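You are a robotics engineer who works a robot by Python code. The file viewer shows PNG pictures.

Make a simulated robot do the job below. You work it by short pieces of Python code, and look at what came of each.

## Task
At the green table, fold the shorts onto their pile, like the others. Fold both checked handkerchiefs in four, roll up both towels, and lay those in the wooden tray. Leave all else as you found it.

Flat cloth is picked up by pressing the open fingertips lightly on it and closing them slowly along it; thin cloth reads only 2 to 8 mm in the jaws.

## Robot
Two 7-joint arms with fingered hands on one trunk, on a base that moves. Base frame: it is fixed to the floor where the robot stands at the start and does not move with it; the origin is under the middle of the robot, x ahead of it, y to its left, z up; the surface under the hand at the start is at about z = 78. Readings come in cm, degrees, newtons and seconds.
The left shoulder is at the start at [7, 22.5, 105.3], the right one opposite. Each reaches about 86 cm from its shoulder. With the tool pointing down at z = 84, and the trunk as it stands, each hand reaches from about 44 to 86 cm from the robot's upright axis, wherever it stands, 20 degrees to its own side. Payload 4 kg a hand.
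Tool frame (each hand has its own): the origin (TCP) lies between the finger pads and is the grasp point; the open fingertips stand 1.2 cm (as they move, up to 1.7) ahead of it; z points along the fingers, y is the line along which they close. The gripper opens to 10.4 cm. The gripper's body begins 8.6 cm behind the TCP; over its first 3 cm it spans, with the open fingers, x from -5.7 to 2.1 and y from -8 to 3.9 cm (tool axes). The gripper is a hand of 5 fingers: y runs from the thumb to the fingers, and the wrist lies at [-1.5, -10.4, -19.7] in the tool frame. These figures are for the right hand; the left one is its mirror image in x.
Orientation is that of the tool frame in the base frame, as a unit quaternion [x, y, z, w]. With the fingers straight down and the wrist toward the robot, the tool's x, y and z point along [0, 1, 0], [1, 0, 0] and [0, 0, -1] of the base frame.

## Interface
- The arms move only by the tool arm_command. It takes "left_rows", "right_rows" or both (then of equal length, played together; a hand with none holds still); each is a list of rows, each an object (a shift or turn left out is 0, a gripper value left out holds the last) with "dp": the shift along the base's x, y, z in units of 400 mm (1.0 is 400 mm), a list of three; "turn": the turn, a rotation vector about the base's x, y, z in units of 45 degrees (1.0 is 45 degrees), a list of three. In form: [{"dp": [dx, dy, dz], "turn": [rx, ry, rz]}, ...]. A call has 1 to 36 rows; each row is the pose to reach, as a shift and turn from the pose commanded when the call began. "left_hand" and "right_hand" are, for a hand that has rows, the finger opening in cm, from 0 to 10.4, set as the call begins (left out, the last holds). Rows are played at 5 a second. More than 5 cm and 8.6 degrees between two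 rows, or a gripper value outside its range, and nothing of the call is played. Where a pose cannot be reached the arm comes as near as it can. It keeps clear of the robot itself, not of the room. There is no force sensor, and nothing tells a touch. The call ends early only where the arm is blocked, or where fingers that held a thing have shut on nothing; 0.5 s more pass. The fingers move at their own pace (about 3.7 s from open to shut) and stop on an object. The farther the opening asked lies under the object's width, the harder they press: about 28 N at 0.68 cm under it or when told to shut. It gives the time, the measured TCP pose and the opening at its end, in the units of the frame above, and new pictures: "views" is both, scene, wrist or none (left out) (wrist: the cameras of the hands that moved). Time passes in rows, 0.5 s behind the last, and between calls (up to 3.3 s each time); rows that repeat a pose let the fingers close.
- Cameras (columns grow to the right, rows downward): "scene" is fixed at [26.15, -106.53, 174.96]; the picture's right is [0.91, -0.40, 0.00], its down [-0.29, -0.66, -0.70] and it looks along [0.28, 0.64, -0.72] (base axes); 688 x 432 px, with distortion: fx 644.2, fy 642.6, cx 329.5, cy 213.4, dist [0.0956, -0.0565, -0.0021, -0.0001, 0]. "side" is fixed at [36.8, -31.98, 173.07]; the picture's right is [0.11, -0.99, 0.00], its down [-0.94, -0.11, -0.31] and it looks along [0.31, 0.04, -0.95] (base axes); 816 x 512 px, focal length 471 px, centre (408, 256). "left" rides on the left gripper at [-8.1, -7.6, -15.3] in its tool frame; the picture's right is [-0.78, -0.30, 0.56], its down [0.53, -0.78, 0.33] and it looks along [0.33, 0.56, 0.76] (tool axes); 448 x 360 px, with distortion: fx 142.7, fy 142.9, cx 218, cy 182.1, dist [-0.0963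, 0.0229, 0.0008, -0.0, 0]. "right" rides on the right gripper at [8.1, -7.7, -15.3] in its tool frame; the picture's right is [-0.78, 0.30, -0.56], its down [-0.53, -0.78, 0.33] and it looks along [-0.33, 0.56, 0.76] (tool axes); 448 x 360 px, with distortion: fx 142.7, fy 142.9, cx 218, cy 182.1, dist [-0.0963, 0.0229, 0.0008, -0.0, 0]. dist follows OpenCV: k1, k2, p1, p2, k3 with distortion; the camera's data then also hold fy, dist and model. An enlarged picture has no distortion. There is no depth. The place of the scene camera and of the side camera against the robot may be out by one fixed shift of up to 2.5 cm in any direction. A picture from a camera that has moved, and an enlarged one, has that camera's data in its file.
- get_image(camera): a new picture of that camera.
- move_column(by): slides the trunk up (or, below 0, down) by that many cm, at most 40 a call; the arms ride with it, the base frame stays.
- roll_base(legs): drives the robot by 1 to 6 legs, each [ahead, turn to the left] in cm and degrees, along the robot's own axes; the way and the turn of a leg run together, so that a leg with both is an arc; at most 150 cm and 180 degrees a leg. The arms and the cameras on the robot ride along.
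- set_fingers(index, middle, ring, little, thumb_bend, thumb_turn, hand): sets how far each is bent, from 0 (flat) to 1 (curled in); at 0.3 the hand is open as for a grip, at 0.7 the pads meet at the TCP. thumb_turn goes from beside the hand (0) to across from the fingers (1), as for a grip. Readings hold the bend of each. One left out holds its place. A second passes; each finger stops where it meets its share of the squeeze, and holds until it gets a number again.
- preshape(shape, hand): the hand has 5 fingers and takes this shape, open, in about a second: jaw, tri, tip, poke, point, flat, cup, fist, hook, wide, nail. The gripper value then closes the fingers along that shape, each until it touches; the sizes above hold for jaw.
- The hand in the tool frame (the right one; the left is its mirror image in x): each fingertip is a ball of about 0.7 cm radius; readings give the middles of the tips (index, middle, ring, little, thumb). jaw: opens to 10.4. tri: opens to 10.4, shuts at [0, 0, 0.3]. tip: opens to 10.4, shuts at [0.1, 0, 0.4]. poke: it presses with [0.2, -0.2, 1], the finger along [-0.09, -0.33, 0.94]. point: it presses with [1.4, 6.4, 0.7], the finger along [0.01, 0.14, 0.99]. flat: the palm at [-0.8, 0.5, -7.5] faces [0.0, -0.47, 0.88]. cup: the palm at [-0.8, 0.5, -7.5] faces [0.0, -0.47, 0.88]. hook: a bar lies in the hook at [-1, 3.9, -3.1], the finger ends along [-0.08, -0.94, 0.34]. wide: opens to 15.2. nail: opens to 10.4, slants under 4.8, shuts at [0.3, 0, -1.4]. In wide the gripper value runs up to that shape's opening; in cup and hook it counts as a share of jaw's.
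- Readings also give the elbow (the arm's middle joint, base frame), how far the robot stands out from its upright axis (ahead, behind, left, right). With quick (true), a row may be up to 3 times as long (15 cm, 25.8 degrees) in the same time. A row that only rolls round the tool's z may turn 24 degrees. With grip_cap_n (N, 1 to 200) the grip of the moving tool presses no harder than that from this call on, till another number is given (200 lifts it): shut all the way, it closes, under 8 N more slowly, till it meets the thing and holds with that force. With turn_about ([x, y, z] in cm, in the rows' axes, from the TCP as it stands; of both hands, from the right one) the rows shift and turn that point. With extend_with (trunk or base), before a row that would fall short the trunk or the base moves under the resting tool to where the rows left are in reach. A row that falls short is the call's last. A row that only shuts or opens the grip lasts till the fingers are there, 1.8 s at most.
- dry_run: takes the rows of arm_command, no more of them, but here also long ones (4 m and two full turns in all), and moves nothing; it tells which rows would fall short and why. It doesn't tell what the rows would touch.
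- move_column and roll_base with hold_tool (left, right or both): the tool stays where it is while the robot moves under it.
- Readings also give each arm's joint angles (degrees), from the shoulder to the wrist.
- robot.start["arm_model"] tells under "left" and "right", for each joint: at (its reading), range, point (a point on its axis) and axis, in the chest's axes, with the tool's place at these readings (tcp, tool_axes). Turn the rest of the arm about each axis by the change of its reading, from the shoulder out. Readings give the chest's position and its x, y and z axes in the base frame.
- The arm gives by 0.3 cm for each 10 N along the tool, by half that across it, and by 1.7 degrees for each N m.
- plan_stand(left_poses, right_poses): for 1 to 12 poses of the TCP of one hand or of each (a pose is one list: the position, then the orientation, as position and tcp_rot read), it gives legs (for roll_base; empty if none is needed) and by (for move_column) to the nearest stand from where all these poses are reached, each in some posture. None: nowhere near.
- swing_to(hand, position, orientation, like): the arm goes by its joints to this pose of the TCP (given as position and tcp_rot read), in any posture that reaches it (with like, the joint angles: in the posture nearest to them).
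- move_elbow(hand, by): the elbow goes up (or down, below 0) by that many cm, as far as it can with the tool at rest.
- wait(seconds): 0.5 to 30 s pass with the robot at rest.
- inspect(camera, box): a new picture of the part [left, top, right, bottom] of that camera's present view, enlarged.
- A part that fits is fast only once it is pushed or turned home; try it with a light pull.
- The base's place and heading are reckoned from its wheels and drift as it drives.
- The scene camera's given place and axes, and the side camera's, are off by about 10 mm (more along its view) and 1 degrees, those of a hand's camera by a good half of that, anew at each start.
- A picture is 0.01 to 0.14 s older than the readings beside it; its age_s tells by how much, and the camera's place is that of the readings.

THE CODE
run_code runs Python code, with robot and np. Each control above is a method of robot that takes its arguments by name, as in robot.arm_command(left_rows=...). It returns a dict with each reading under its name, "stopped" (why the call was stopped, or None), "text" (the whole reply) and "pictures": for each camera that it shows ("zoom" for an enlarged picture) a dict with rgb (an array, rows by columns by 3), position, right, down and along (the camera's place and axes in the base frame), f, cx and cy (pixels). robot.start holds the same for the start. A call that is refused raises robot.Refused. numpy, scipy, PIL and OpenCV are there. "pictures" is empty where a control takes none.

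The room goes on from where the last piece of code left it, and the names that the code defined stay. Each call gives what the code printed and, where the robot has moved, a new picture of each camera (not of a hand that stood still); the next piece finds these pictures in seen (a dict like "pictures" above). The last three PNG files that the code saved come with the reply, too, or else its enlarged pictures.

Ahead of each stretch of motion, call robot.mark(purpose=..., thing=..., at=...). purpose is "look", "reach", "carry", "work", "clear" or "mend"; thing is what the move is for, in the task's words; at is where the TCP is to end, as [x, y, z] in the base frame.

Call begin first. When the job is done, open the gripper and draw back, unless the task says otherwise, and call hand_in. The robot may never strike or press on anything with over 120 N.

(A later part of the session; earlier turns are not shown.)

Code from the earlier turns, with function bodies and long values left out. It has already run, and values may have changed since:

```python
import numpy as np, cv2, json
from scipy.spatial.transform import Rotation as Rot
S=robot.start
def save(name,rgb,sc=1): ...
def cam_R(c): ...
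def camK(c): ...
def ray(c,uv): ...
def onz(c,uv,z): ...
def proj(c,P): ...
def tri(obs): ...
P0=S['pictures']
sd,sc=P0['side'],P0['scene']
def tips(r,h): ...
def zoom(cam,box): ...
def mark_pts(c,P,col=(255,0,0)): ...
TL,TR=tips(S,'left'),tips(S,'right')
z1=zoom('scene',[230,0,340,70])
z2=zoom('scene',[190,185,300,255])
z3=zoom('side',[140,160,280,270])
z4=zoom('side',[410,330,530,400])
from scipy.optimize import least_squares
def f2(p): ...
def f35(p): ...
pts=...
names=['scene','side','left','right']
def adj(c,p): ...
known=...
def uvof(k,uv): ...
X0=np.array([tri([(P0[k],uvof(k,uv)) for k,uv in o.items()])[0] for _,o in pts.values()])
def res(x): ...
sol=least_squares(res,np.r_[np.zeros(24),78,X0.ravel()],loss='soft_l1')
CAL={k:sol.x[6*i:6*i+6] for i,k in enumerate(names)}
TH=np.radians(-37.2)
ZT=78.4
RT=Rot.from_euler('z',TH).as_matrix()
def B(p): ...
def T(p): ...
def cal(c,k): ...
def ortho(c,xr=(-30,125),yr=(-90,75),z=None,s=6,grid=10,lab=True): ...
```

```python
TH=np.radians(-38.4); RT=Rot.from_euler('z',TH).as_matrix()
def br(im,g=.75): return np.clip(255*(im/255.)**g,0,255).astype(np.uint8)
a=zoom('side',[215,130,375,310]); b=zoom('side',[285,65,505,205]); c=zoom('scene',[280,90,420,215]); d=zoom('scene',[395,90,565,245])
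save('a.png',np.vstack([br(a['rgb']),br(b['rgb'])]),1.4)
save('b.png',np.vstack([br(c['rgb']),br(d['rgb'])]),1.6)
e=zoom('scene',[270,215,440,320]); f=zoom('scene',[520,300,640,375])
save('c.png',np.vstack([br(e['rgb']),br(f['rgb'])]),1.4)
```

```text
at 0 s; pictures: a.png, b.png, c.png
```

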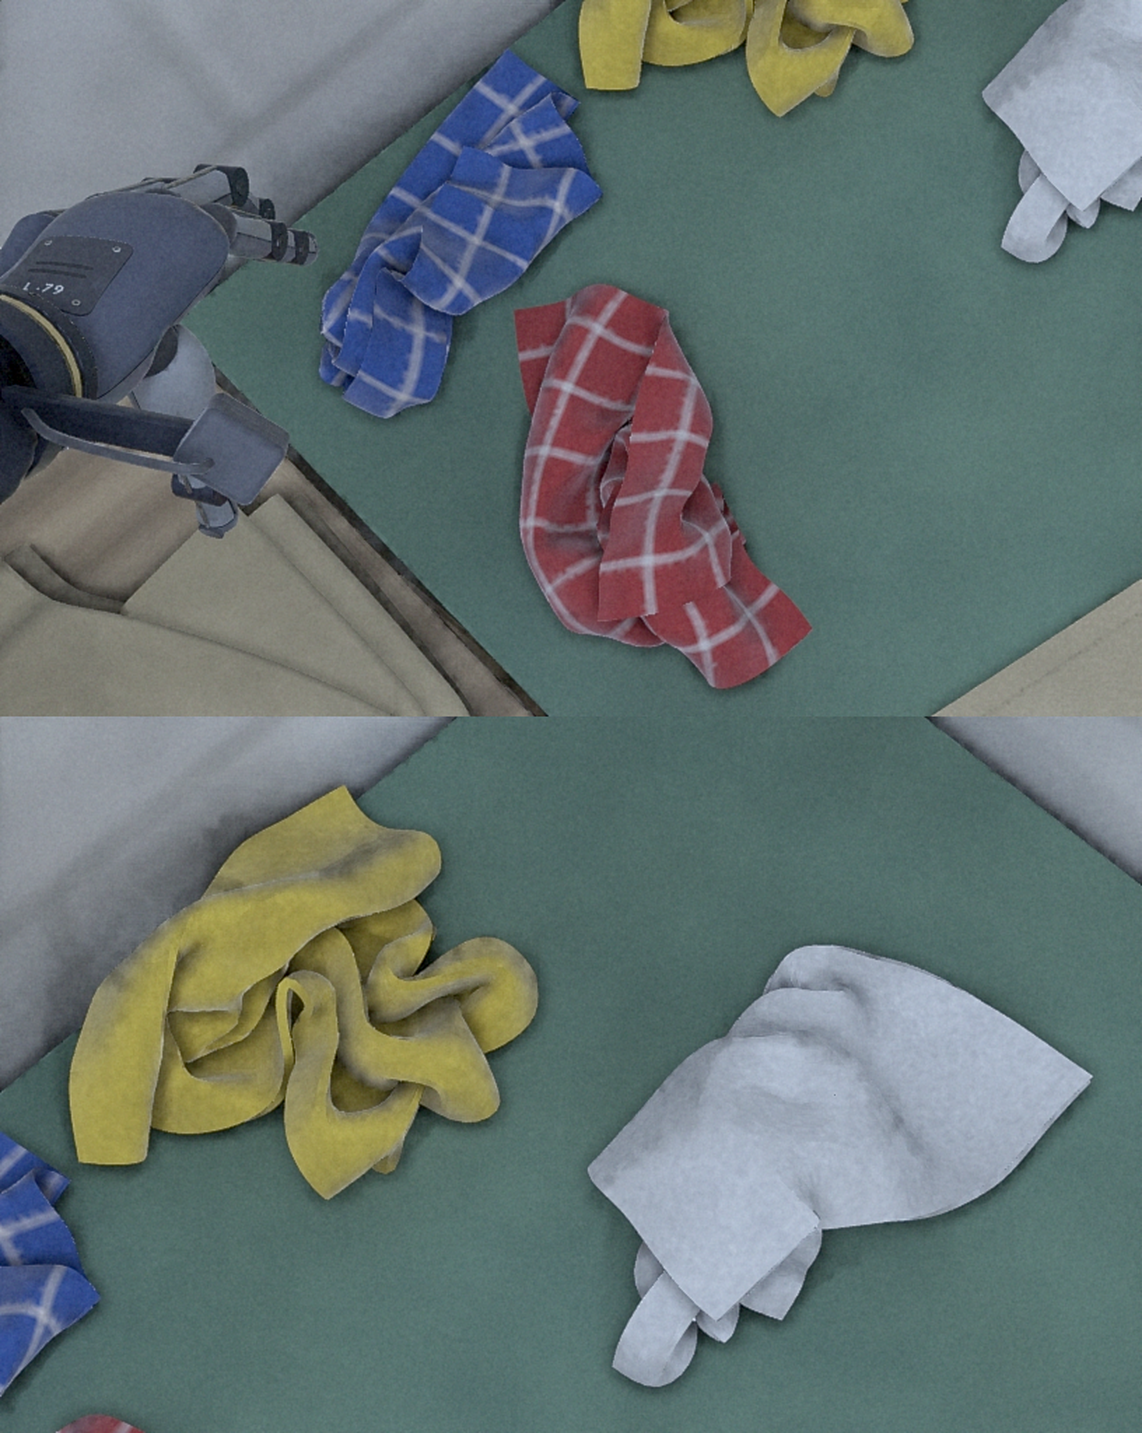

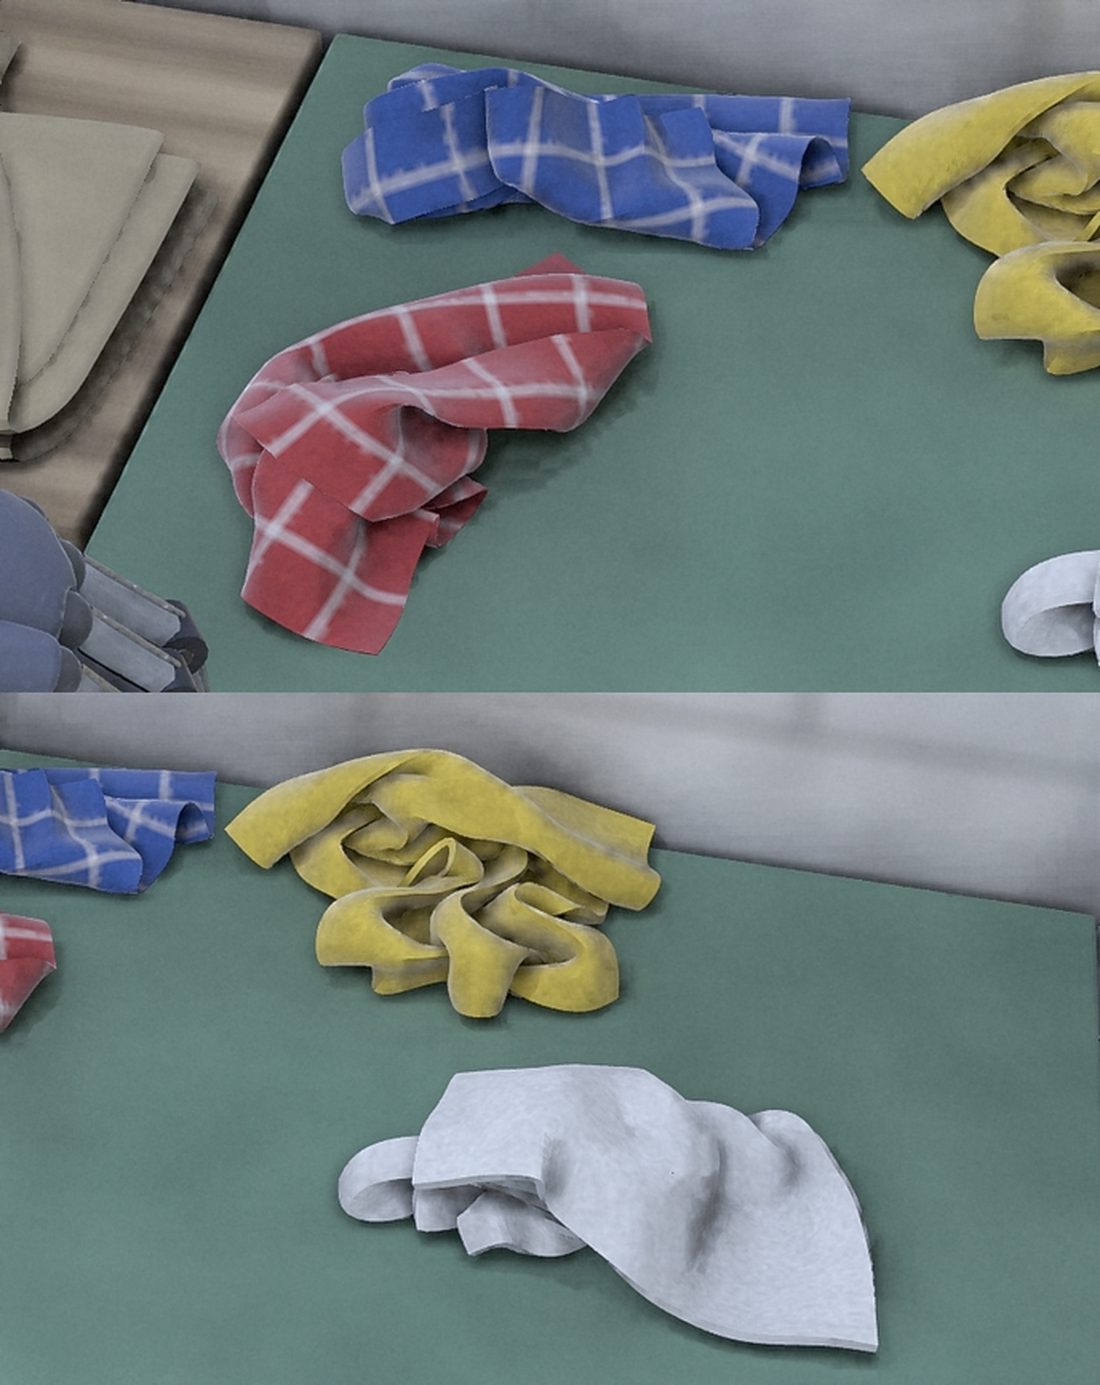

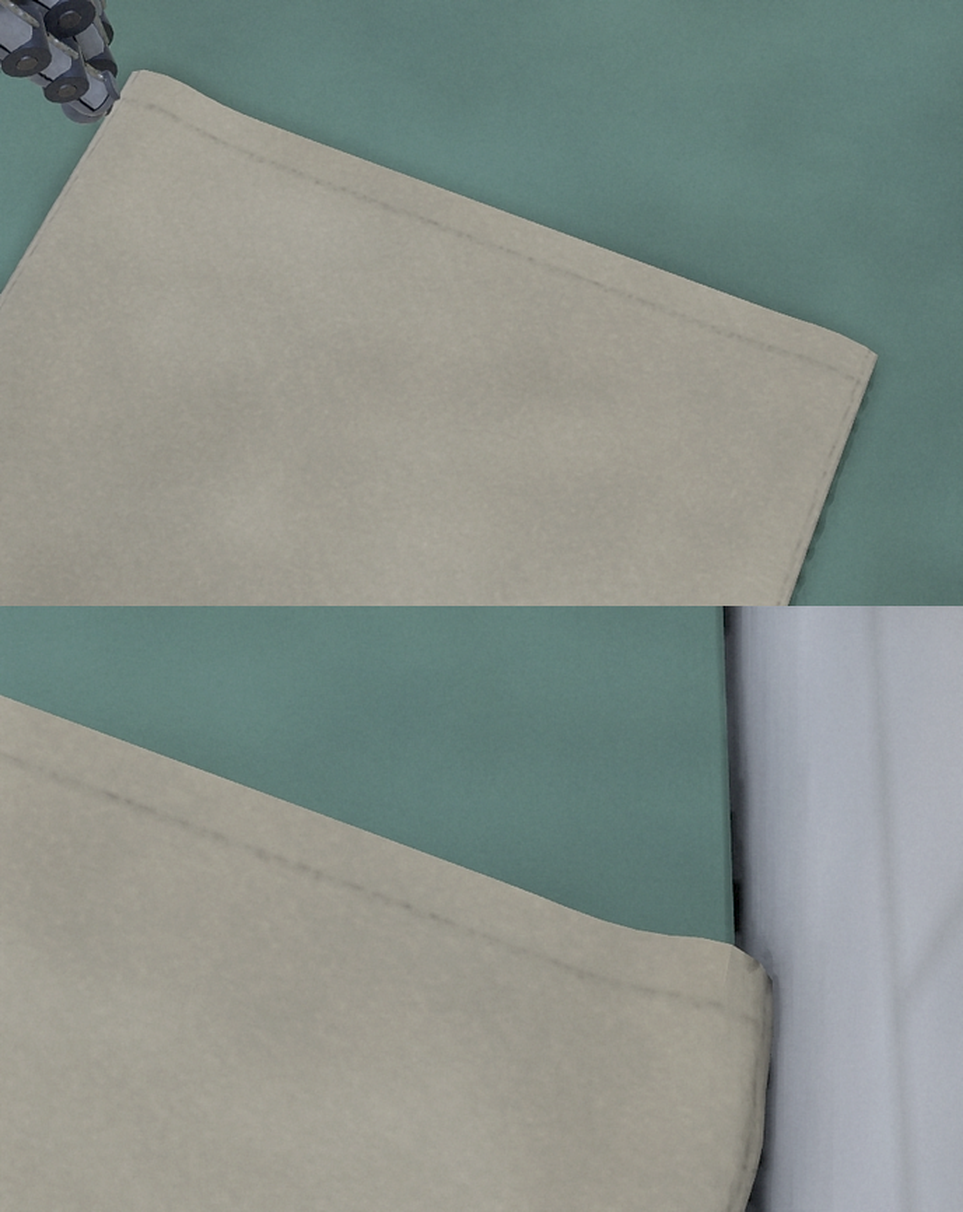

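```python
AM=S['arm_model']
def fk(h,q,full=False):
    m=AM[h]; R=np.eye(3); t=np.zeros(3); P=[]
    for i in range(7):
        p=np.array(m['point'][i]); a=np.array(m['axis'][i]); a=a/np.linalg.norm(a)
        P.append(R@p+t)
        Ri=Rot.from_rotvec(a*np.radians(q[i]-m['at'][i])).as_matrix()
        t=R@(p-Ri@p)+t; R=R@Ri
    tcp=R@np.array(m['tcp'])+t; Rt=R@np.array(m['tool_axes']).T
    return (tcp,Rt,np.array(P)) if full else (tcp,Rt)
def ik(h,p,R,q0,w=0.01):
    lo,hi=np.array(AM[h]['range']).T
    def f(q):
        a,b=fk(h,q); return np.r_[a-p,np.degrees(Rot.from_matrix(b@R.T).as_rotvec())*.3,w*(q-q0)]
    s=least_squares(f,np.clip(q0,lo+3,hi-3),bounds=(lo+2,hi-2),max_nfev=60)
    return s.x,np.linalg.norm(s.fun[:6])
R0=np.array([[0,1,0],[1,0,0],[0,0,-1.]]).T
def ori(yaw=0,tilt=0,roll=0):
    "tool orientation in the table frame: yaw of tool y, tilt>0 points the fingers ahead, roll about the heading"
    return (Rot.from_euler('z',yaw,degrees=True)*Rot.from_euler('x',roll,degrees=True)*Rot.from_euler('y',-tilt,degrees=True)).as_matrix()@R0
def chest(stand,p,R):
    x,y,hd,z=stand; Rc=Rot.from_euler('z',hd,degrees=True).as_matrix()
    return Rc.T@(np.array(p)-[x,y,z]),Rc.T@R
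QN={'left':np.array([60,35,-55,80,40,-50,30.]),'right':np.array([60,35,-55,80,40,-50,30.])}
def test(h,stand,p,R,q0=None):
    q,e=ik(h,*chest(stand,p,R),QN[h] if q0 is None else q0)
    _,_,P=fk(h,q,True); Rc=Rot.from_euler('z',stand[2],degrees=True).as_matrix()
    W=P@Rc.T+[stand[0],stand[1],stand[3]]
    return q,round(e,2),W[3],W[5]
sdc,scc=cal(sd,'side'),cal(sc,'scene')
for k,uv in dict(hemN_out=(735,643),hemN_in=(960,498),hemF_in=(1012,464),hemF_out=(1208,339),crotch=(1098,627),wN=(1137,1011),wF=(1452,762),wNin=(1103,971),wFin=(1420,722),wc=(1267,841)).items():
    print(k,T(onz(sdc,f2(uv),ZT+.4)))
for k,uv in dict(p1=(149,682),p2=(305,541),p3=(545,648),p4=(327,864),hem=(424,520)).items(): print(k,T(onz(sdc,f2(uv),80.3)))
for k,uv in dict(c=(835,62),r=(1583,642),n=(400,420),f=(840,900),s1=(588,642),s2=(448,490),s3=(215,990)).items(): print(k,T(onz(sdc,f2(uv),ZT)))
# robot body seen in scene camera, on the plane y=0
for k,uv in dict(emblem=(100,305),col_front_low=(125,760),col_mid=(15,540),base_front=(375,690)).items():
    v=ray(scc,f2(uv))[0];o=scc['position'];print(k,o+v*(-o[1]/v[1]))
for uv in [(600,860),(740,940),(395,1010)]: print([onz(sdc,f2(uv),z)[:2] for z in (15,25,35)])
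a=zoom('scene',[0,0,250,200]); save('a.png',br(a['rgb']),1.5)
a=zoom('scene',[0,150,300,432]); save('b.png',br(a['rgb'],.6),1.5)
a=zoom('right',[0,100,220,360]); save('c.png',br(a['rgb'],.6),2)
```

```text
hemN_out [54.03 15.8  78.8 ]
hemN_in [81.48  9.95 78.8 ]
hemF_in [88.28  8.55 78.8 ]
hemF_out [115.22   2.68  78.8 ]
crotch [80.84 -9.23 78.8 ]
wN [ 56.13 -33.58  78.8 ]
wF [ 94.36 -41.89  78.8 ]
wNin [ 56.53 -29.39  78.8 ]
wFin [ 95.46 -37.61  78.8 ]
wc [ 75.98 -33.42  78.8 ]
p1 [11.11 53.66 80.3 ]
p2 [30.31 54.7  80.3 ]
p3 [40.41 28.55 80.3 ]
p4 [13.4 27.5 80.3]
hem [40.29 47.77 80.3 ]
c [114.61  60.47  78.4 ]
r [113.97 -45.1   78.4 ]
n [45.47 59.95 78.4 ]
f [44.19 -8.39 78.4 ]
s1 [43.73 26.57 78.4 ]
s2 [44.04 49.68 78.4 ]
s3 [-0.69 26.6  78.4 ]
emblem [12.54  0.   95.21]
col_front_low [-5.6   0.   24.77]
col_mid [-3.82  0.   68.66]
base_front [25.95  0.   20.71]
[array([27.8 ,  2.38]), array([28.22,  0.23]), array([28.65, -1.93])]
[array([ 18.73, -21.01]), array([ 19.73, -21.68]), array([ 20.73, -22.35])]
[array([ 3.74, 29.14]), array([ 5.7 , 25.29]), array([ 7.65, 21.43])]
at 0 s; pictures: a.png, b.png, c.png
```

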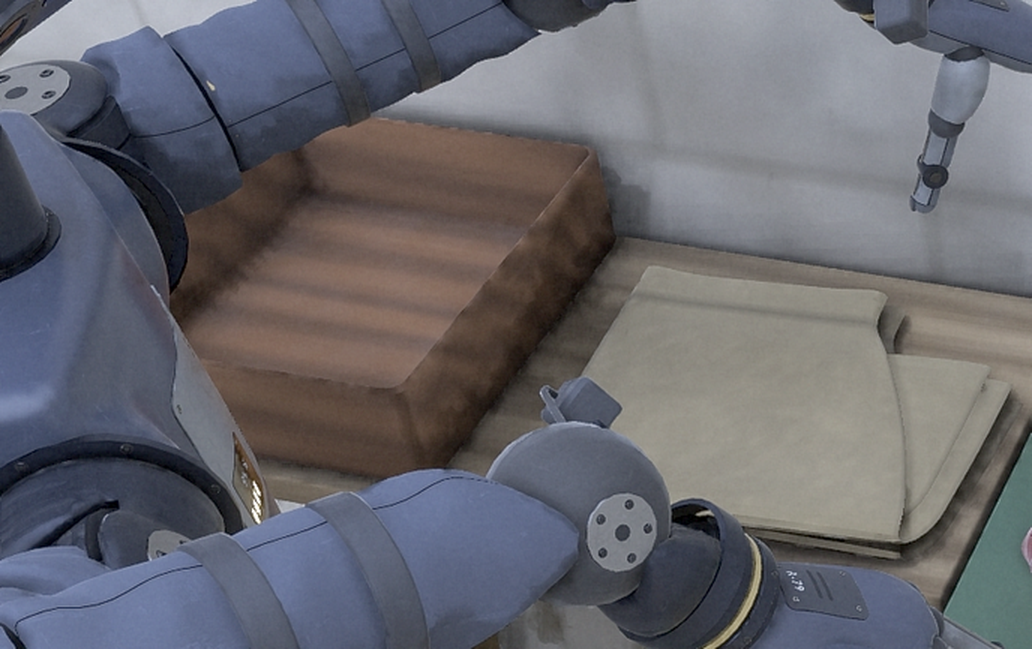

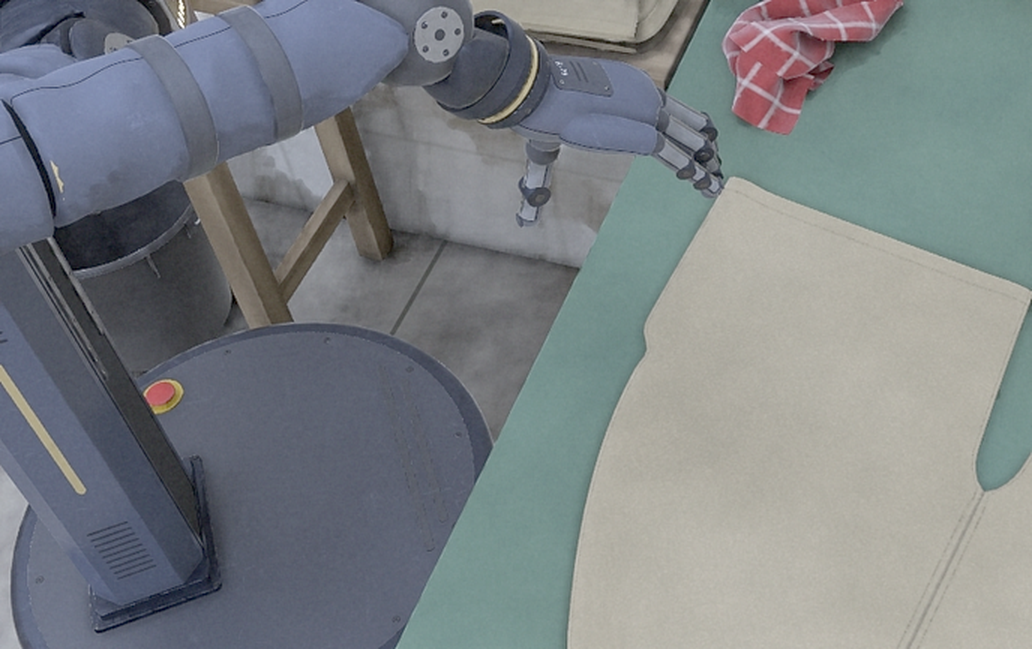

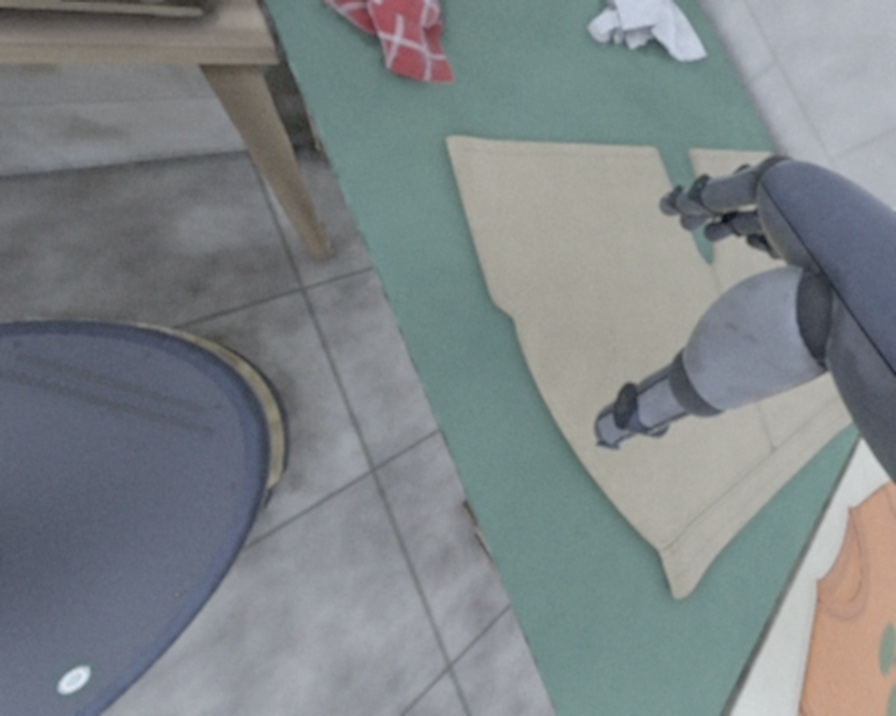

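```python
from scipy.interpolate import PchipInterpolator
from scipy.spatial.transform import Slerp
ODO=np.zeros(3)   # true table frame = Rz(ODO[2]) * told + ODO[:2]
def Ro(): return Rot.from_euler('z',ODO[2],degrees=True).as_matrix()
def told2T(p): return T(p)@Ro().T+[ODO[0],ODO[1],0]
def T2told(p): return B((np.asarray(p,float)-[ODO[0],ODO[1],0])@Ro())
def Rtold2T(R): return Ro()@RT.T@R
def RT2told(R): return RT@Ro().T@R
LR=S; CMD={}
def meas(h,r=None):
    r=r or LR; return told2T(r[h+'_position']),Rtold2T(Rot.from_quat(r[h+'_tcp_rot']).as_matrix())
def sync(hs=('left','right')):
    for h in hs: CMD[h]=(np.array(LR[h+'_position'],float),Rot.from_quat(LR[h+'_tcp_rot']).as_matrix())
def cur(h): return told2T(CMD[h][0]),Rtold2T(CMD[h][1])
sync()
def ytr(R):
    a=Rot.from_matrix(R@R0.T).as_euler('ZXY',degrees=True); return np.array([a[0],-a[2],a[1]])
def stand():
    x,y,hd=LR['robot x, y, heading']; p=told2T([x,y,0]); c=told2T(LR['chest position'])
    return np.array([c[0],c[1],hd-np.degrees(TH)+ODO[2],c[2]])
def tipsT(h):
    p,R=meas(h); return p+np.array(LR[h+'_fingertips'])@R.T
def rep():
    for h in('left','right'):
        p,R=meas(h); print(h,p,'ytr',ytr(R).round(1),'err',p-cur(h)[0],'w',LR[h+'_gripper_width'],'q',np.round(LR[h+'_joint angles']),'elb',told2T(LR[h+'_elbow']).round(0))
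    print('stand',stand(),'t',LR['clock'],'stopped:',LR['stopped'])
def mk(purpose,thing,at): robot.mark(purpose=purpose,thing=thing,at=[float(round(a,1)) for a in T2told(at)])
def plan(W,v=4.0,w=7.5,ease=True):
    "W: {hand:[(pos,R),...]} in the table frame; gives poses per row"
    n=len(next(iter(W.values()))); vs=np.broadcast_to(v,n).astype(float)
    K={h:[cur(h)]+[(np.array(p,float),R) for p,R in l] for h,l in W.items()}
    ds=[max(max(np.linalg.norm(k[i+1][0]-k[i][0])/vs[i],np.degrees(Rot.from_matrix(k[i+1][1]@k[i][1].T).magnitude())/w) for k in K.values()) for i in range(n)]
    s=np.r_[0,np.cumsum(np.maximum(ds,.3))]
    N=int(np.ceil(s[-1]+(1 if ease and s[-1]>3 else 0)))
    while True:
        st=np.ones(N)
        if ease and N>3: st[0]=st[-1]=.5
        t=np.minimum(np.cumsum(st)/st.sum()*s[-1],s[-1]); out={};ok=True
        for h,k in K.items():
            P=PchipInterpolator(s,np.array([a for a,_ in k]))(t) if n>1 else k[0][0]+np.outer(t/s[-1],k[1][0]-k[0][0])
            Rs=Slerp(s,Rot.from_matrix([b for _,b in k]))(t).as_matrix()
            PP=np.vstack([k[0][0],P]);RR=np.concatenate([[k[0][1]],Rs])
            if np.linalg.norm(np.diff(PP,axis=0),axis=1).max()>4.85 or np.degrees(Rot.from_matrix(RR[1:]@RR[:-1].transpose(0,2,1)).magnitude()).max()>8.2: ok=False
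            out[h]=list(zip(P,Rs))
        if ok: return out
        N+=1
def torows(h,poses):
    p0,R0_=CMD[h]; rows=[]
    for p,R in poses:
        rows.append(dict(dp=((T2told(p)-p0)/40).round(5).tolist(),turn=(np.degrees(Rot.from_matrix(RT2told(R)@R0_.T).as_rotvec())/45).round(5).tolist()))
    return rows
def play(PL,lh=None,rh=None,**kw):
    global LR
    N=len(next(iter(PL.values()))); k=int(np.ceil(N/36)); cuts=np.linspace(0,N,k+1).round().astype(int)
    for a,b in zip(cuts[:-1],cuts[1:]):
        args={h+'_rows':torows(h,l[a:b]) for h,l in PL.items()}
        if a==0:
            if lh is not None: args['left_hand']=lh
            if rh is not None: args['right_hand']=rh
        LR=robot.arm_command(**args,**kw)
        for h,l in PL.items(): CMD[h]=(T2told(l[b-1][0]),RT2told(l[b-1][1]))
        if LR['stopped']:
            print('STOPPED',LR['stopped'],LR['text']); sync(PL.keys()); return False
    return True
def WW(L,R): return {h:l for h,l in(('left',L),('right',R)) if l is not None}
def go(L=None,R=None,v=4.0,w=7.5,hold=0,ease=True,**kw):
    PL=plan(WW(L,R),v,w,ease)
    for h in PL: PL[h]+=[PL[h][-1]]*hold
    return play(PL,**kw)
def dry(L=None,R=None,v=4.0):
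    PL=plan(WW(L,R),v); N=len(next(iter(PL.values()))); idx=np.unique(np.linspace(0,N-1,min(N,36)).round().astype(int))
    r=robot.dry_run(**{h+'_rows':torows(h,[l[i] for i in idx]) for h,l in PL.items()}); print(N,'rows:',r['text'])
def roll(legs,**kw):
    global LR
    LR=robot.roll_base(legs=[[float(a),float(b)] for a,b in legs],**kw); sync()
    if LR['stopped']: print('STOPPED',LR['text'])
def column(by,**kw):
    global LR
    LR=robot.move_column(by=float(by),**kw); sync()
    if LR['stopped']: print('STOPPED',LR['text'])
def hcal(c,k):
    "calibrated camera, in true base coordinates"
    d=adj(c,CAL[k])
    if k in('left','right'):
        d['position']=B(told2T(d['position']))
        for a in('right','down','along'): d[a]=RT@Ro()@RT.T@d[a]
    return d
def img(k): return hcal(robot.get_image(camera=k)['pictures'][k],k)
def zm(k,box): return hcal(zoom(k,box),k)
def at(c,uv,z=None): return T(onz(c,uv,ZT+.3 if z is None else z))
def pj(c,P): return proj(c,B(P))
st=(28,-10,-20,105.3)
print(test('left',st,(110,-1,80),ori(30,4)))
print(test('right',st,(92.5,-38.5,80),ori(-12,0)))
st=(6,-2,-20,105.3)
print(test('left',st,(59,8,81),ori(-53,25)))
print(test('right',st,(60,-31.5,81),ori(-12,25)))
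print('leg',at(hcal(P0['right'],'right'),f35((540,1010)),0),at(hcal(P0['right'],'right'),f35((345,680)),0))
print(stand())
mk('reach','shorts',(110,-1,80))
roll([[0,-58.2]]); rep()
```

```text
(array([ 69.44,  27.97, -55.85,  53.78,  23.03, -81.84,  68.54]), np.float64(0.03), array([73.75, 12.21, 95.85]), array([99.03, -5.57, 98.94]))
(array([ 68.58,  13.18, -61.49,  67.19,  38.51, -72.29,  38.88]), np.float64(0.02), array([ 53.67, -49.47,  94.32]), array([ 81.95, -37.8 ,  99.71]))
(array([ 46.22,  90.75, -69.52, 127.76,  44.86, -11.24,  33.36]), np.float64(0.03), array([ 32.99,  47.27, 104.81]), array([49.51, 23.08, 94.48]))
(array([ 44.89,  32.39, -54.72, 111.96,   7.36, -69.93,  54.99]), np.float64(0.03), array([ 19.13, -48.06,  85.77]), array([ 42.3 , -29.3 ,  94.48]))
leg [ 48.89 -40.92   0.  ] [40.49 30.95  0.  ]
[  0.02  -0.01  38.4  105.32]
left [ 58.26 -18.35 102.2 ] ytr [-20.2  -0.    0. ] err [0. 0. 0.] w 10.37 q [ 95.  17. -67.  85.  58. -98.  60.] elb [ 47.  15. 109.]
right [ 22.87 -48.26  99.55] ytr [-20.2  -0.1  -0.1] err [0. 0. 0.] w 10.37 q [ 29. 130. -20. 132. 108. -45.  30.] elb [-18. -45. 124.]
stand [  0.03   0.01 -20.4  105.32] t 3.1 stopped: None
at 3 s; pictures: scene, right, left, side
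```

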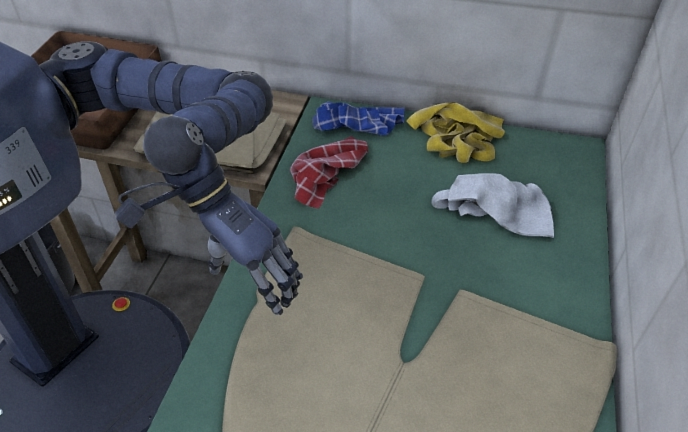

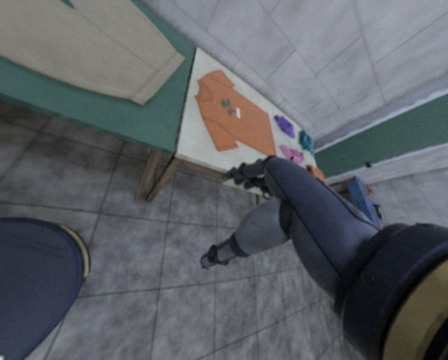

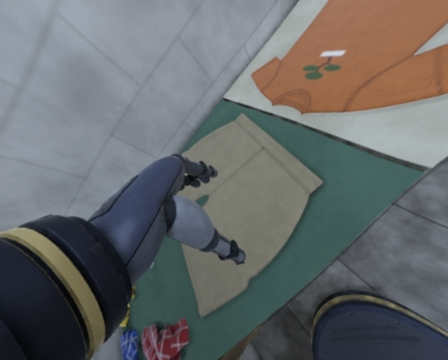

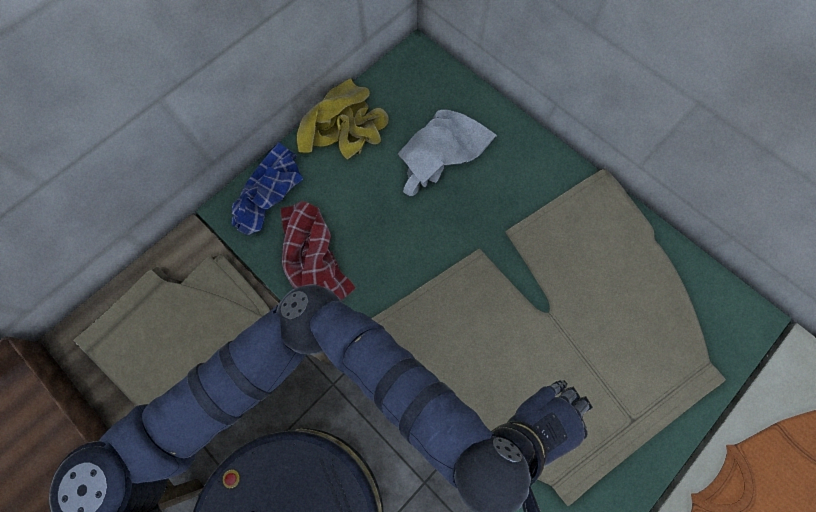

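```python
roll([[29.5,0]]); rep()
GL=np.array([109.6,-1.2,0]);GR=np.array([92.6,-38.4,0])
up=lambda p,z: np.array([p[0],p[1],z],float)
Lw=[(up(GL-[3,0,0],87),ori(30,3))]; Rw=[((75,-44,95),ori(-15,0)),(up(GR,87),ori(-12,0))]
Lw=[((97,-16,96),ori(5,2))]+Lw
dry(Lw+[(up(GL,80),ori(30,3))],Rw+[(up(GR,80),ori(-12,0))])
```

```text
left [ 86.06 -28.63 102.32] ytr [-20.3  -0.    0. ] err [0. 0. 0.] w 10.37 q [ 95.  16. -67.  85.  58. -98.  60.] elb [ 75.   4. 109.]
right [ 50.69 -58.5   99.6 ] ytr [-20.2  -0.1  -0.1] err [0. 0. 0.] w 10.37 q [ 29. 130. -20. 132. 108. -45.  30.] elb [ 10. -55. 124.]
stand [ 27.87 -10.22 -20.2  105.32] t 5.2 stopped: None
16 rows: every row is in reach
left fingertips at the last pose, as now bent (base frame): [[90.9, -70.6, 79.9], [91.2, -68.9, 79.8], [91.6, -67.2, 80.2], [91.4, -65.7, 82.1], [79.4, -68.3, 79.4]]
right fingertips at the last pose, as now bent (base frame): [[53.0, -91.8, 79.7], [51.7, -93.0, 79.6], [50.4, -94.0, 80.0], [49.1, -94.8, 81.9], [45.0, -83.2, 79.8]]
at 5 s; pictures: scene, right, left, side
```

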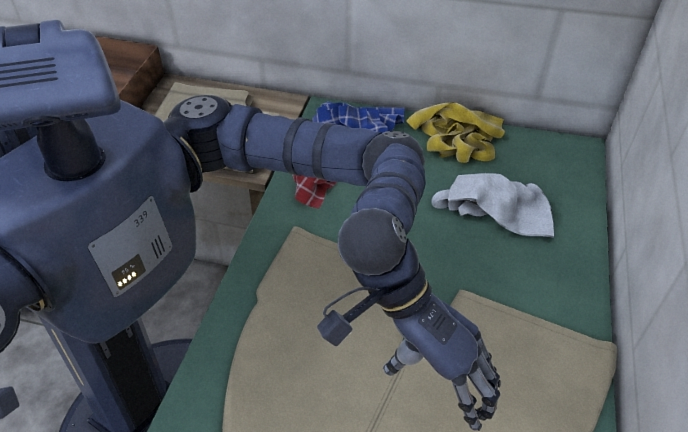

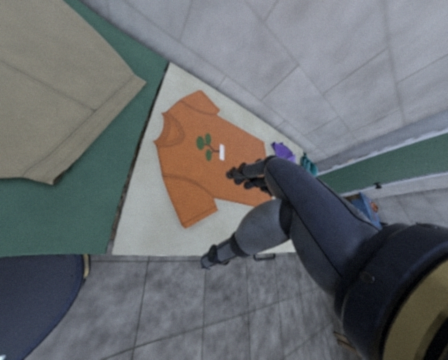

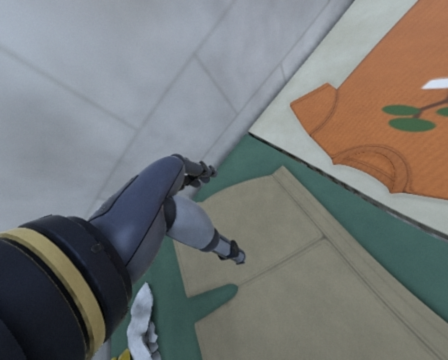

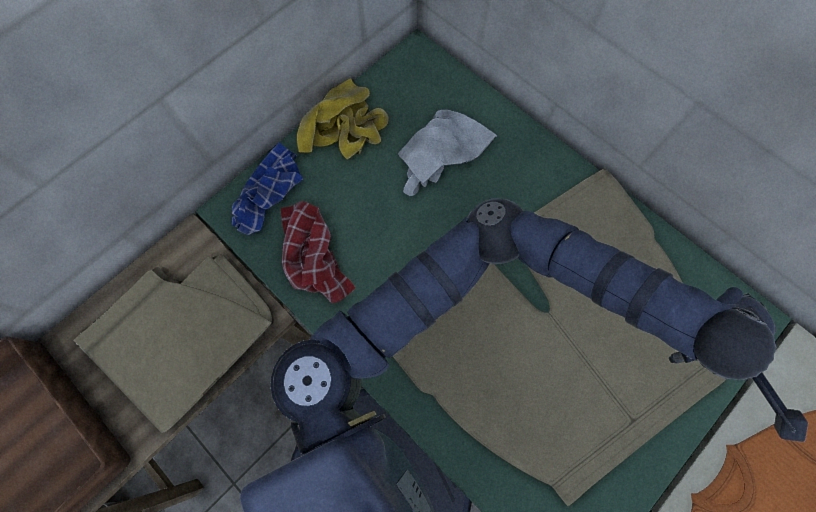

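```python
REF=sdc
kw=dict(xr=(40,120),yr=(-60,20),s=7)
cl,cr=img('left'),img('right')
o0=ortho(REF,**kw); o1=ortho(cl,**kw); o2=ortho(cr,**kw)
def edges(im): 
    g=cv2.GaussianBlur(im,(0,0),1.5).astype(float); m=((g[...,1]-g[...,0])>8).astype(np.uint8)
    return cv2.morphologyEx(m,cv2.MORPH_GRADIENT,np.ones((2,2),np.uint8))>0
e=edges(ortho(REF,grid=0,**kw)); o1[e]=(255,0,0); o2[e]=(255,0,0)
save('a.png',np.hstack([o1,o2]),1.3)
save('b.png',mark_pts(zm('scene',[360,280,540,432]),B(tipsT('left'))),1.3)
```

```text
at 5 s; pictures: a.png, b.png
```

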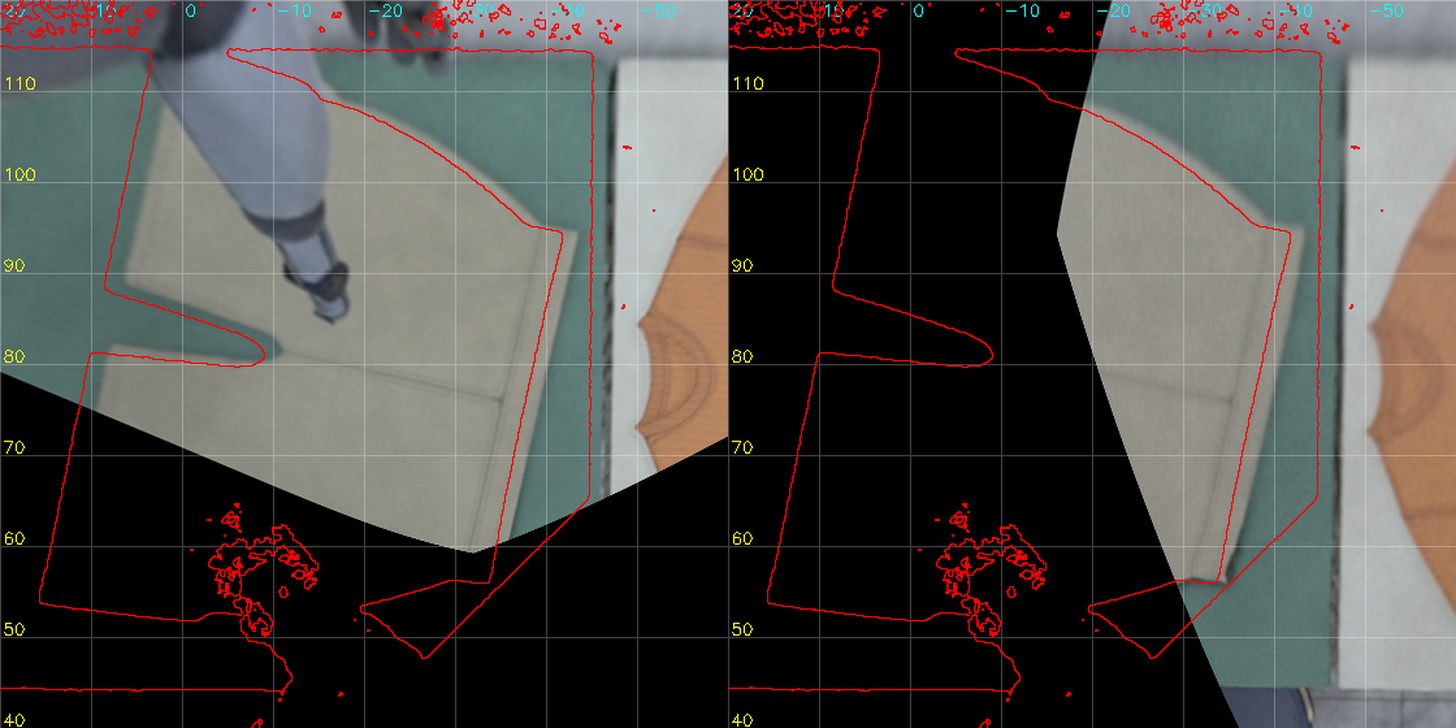

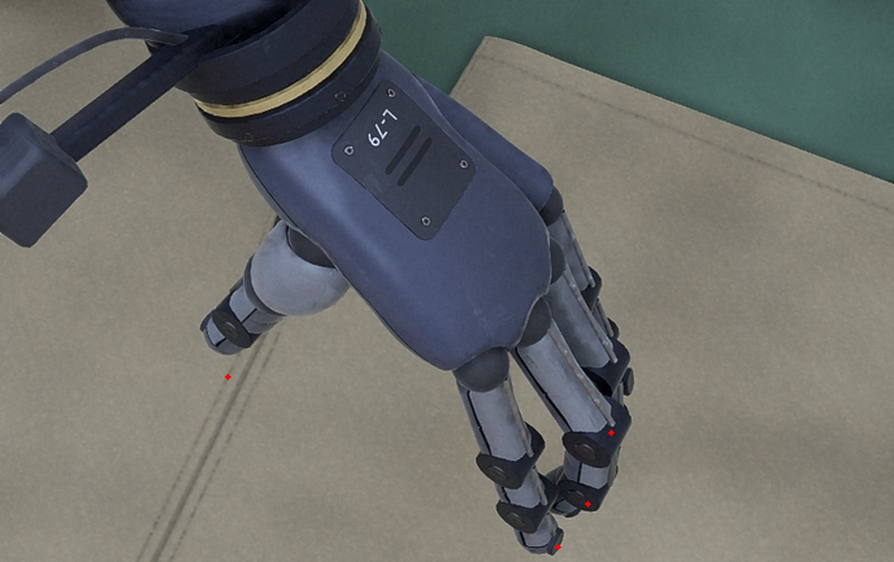

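```python
def fixodo(true,seen_):
    "true, seen_: table-frame xy of the same points, the latter as seen with the present ODO"
    global ODO
    A=np.array(seen_,float)[:,:2];Bq=np.array(true,float)[:,:2]; st=stand()[:2]
    def f(x):
        R=Rot.from_euler('z',x[2],degrees=True).as_matrix()[:2,:2]
        return np.r_[(((A-st)@R.T+st+x[:2])-Bq).ravel()/.25,x[:2]/2,x[2]/2]
    s=least_squares(f,np.zeros(3),loss='soft_l1'); x=s.x
    R=Rot.from_euler('z',x[2],degrees=True).as_matrix()[:2,:2]
    ODO=np.r_[R@(ODO[:2]-st)+st+x[:2],ODO[2]+x[2]]; print('ODO',ODO,'res',(s.fun[:-3]*.25).round(2))
def px(u,v,x1=120,y1=20,s=9.1): return (x1-v/s,y1-u/s)
prs=[((562,232),(578,231)),((105,289),(124,283)),((91,353),(111,345)),((265,354),(283,351)),((593,53),(611,57)),((562,232),(575,229)),((489,582),(500,581))]
fixodo([px(*a) for a,b in prs],[px(*b) for a,b in prs])
Lw=[((96,-15,96),ori(5,2)),(up(GL-[3,0,0],85.5),ori(30,3))]; Rw=[((75,-44,95),ori(-15,0)),(up(GR,85.5),ori(-12,0))]
mk('reach','shorts',up(GL,80))
go(Lw,Rw,lh=3.8,rh=3.8); rep()
print(LR['left_fingertips'],LR['left_bend']);print(tipsT('left'),tipsT('right'))
```

```text
ODO [-0.59  0.67  0.73] res [ 0.06  0.11 -0.02 -0.29  0.18 -0.49 -0.13 -0.28 -0.44  0.14  0.28  0.45 -0.04  0.17]
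left [106.72  -1.21  85.4 ] ytr [30.   3.  -0.2] err [ 0.12 -0.01 -0.1 ] w 3.89 q [ 81.  34. -74.  64.  39. -87.  76.] elb [ 74.  16. 101.]
right [ 92.72 -38.4   85.41] ytr [-12.1   0.1  -0.1] err [ 0.12 -0.   -0.09] w 3.89 q [ 78.  15. -68.  66.  48. -73.  40.] elb [ 54. -50.  99.]
stand [ 27.54  -9.22 -19.47 105.31] t 10.1 stopped: None
[[-0.51, 2.65, 0.41], [1.13, 2.54, 0.42], [2.74, 2.74, 0.07], [4.35, 2.78, -1.2], [0.07, -2.75, 0.3]] [0.55, 0.55, 0.55, 0.56, 0.55, 1.0]
[[109.29  -0.33  85.13]
 [108.38   1.04  85.11]
 [107.73   2.53  85.47]
 [106.9    3.91  86.73]
 [104.32  -2.52  84.96]] [[ 95.36 -38.28  84.99]
 [ 95.04 -40.    85.08]
 [ 94.91 -41.54  85.36]
 [ 94.73 -43.23  86.61]
 [ 90.06 -37.84  85.12]]
at 10 s; pictures: scene, right, left, side
```

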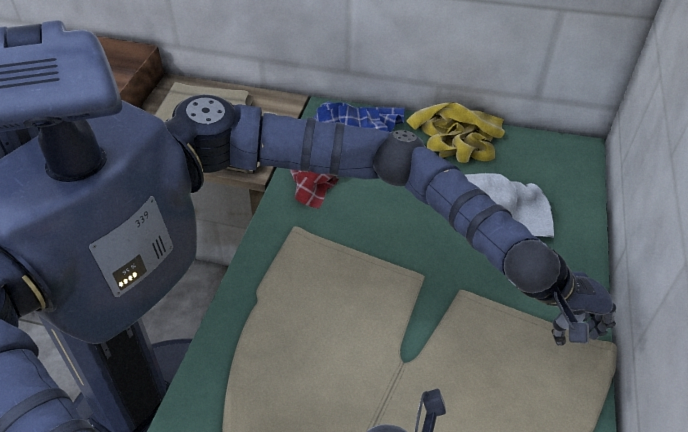

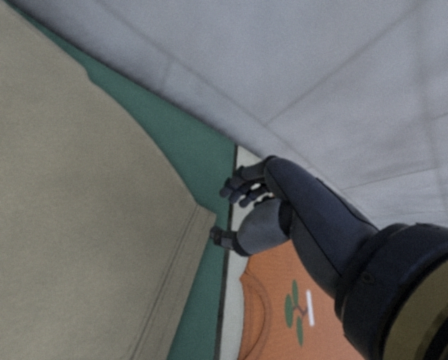

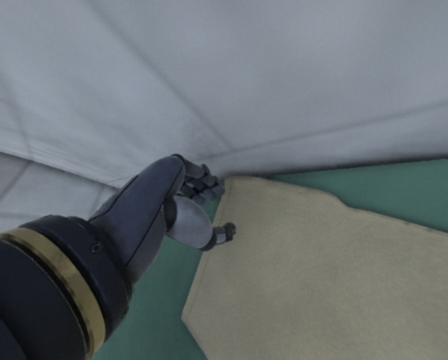

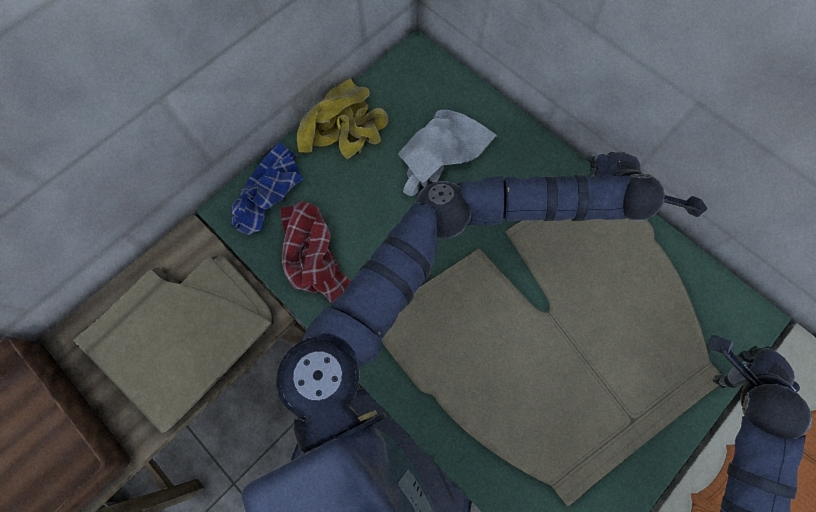

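```python
def otips(c,h,ctr,half=12,s=28,z=None,P=None,grid=5):
    xr=(ctr[0]-half,ctr[0]+half);yr=(ctr[1]-half,ctr[1]+half)
    o=ortho(c,xr,yr,z=z,s=s,grid=grid)
    for p in (tipsT(h) if P is None else P):
        cv2.circle(o,(int((yr[1]-p[1])*s),int((xr[1]-p[0])*s)),int(.7*s),(255,0,0),1)
    return o
def hz(k): return zm(k,[140,120,320,290])
cl,cr=img('left'),img('right')
save('a.png',np.hstack([otips(cl,'left',(108,-2)),otips(cr,'right',(92,-37))]))
save('b.png',mark_pts(zm('scene',[520,260,660,370]),B(tipsT('left'))),1.4)
```

```text
at 10 s; pictures: a.png, b.png
```

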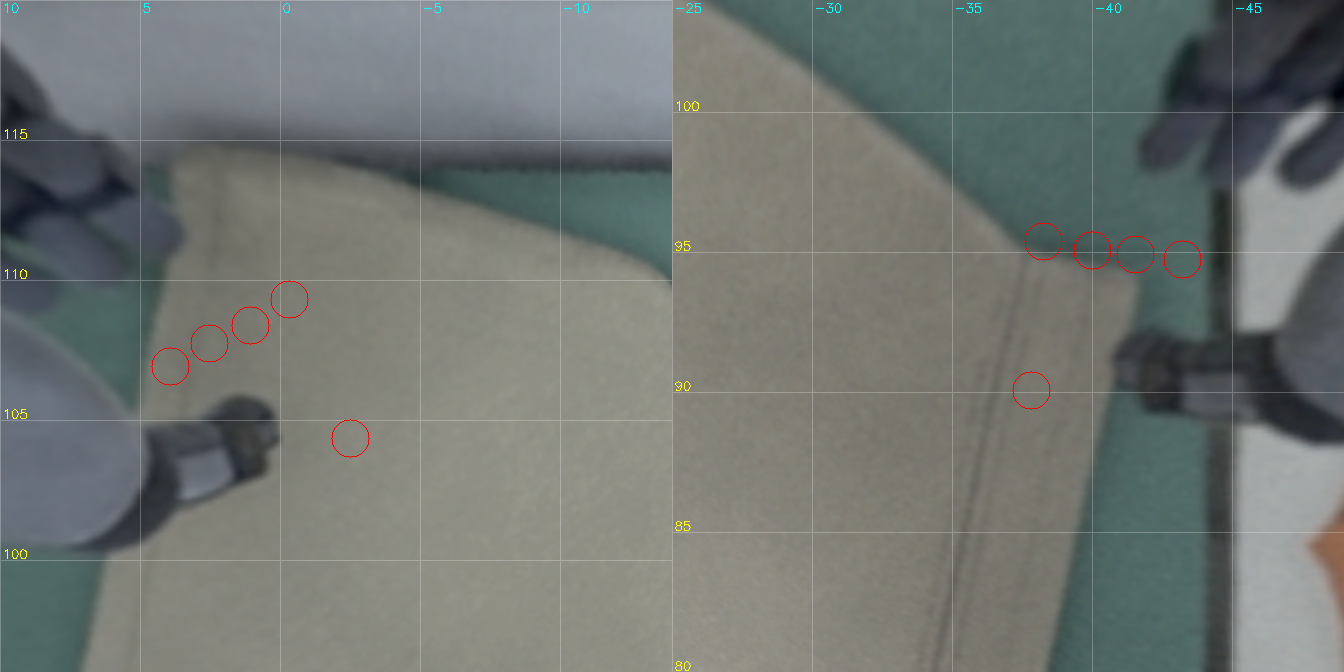

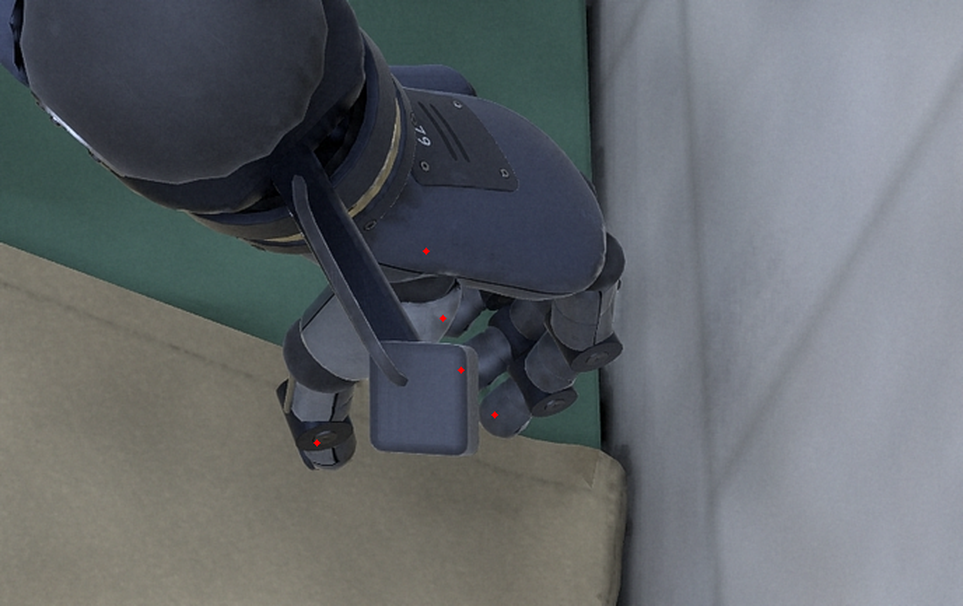

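```python
GL=np.array([108.9,-0.4,0]);GR=np.array([92.7,-38.2,0])
OL,OR=ori(30,1),ori(-12,0)
def touch():
    for h in('left','right'):
        print(h,'cmd z',cur(h)[0][2].round(2),'err',meas(h)[0]-cur(h)[0],'tipz',tipsT(h)[:,2],'w',LR[h+'_gripper_width'],LR[h+'_bend'])
go([(up(GL,82),OL),(up(GL,79.6),OL)],[(up(GR,82),OR),(up(GR,79.6),OR)],v=[2.5,1]); touch()
```

```text
left cmd z 79.6 err [ 0.15 -0.03 -0.1 ] tipz [79.14 79.13 79.5  80.77 79.15] w 3.89 [0.55, 0.55, 0.55, 0.56, 0.55, 1.0]
right cmd z 79.6 err [ 0.19 -0.03 -0.06] tipz [79.13 79.21 79.5  80.75 79.24] w 3.89 [0.55, 0.55, 0.55, 0.55, 0.55, 1.0]
at 12 s; pictures: scene, right, left, side
```

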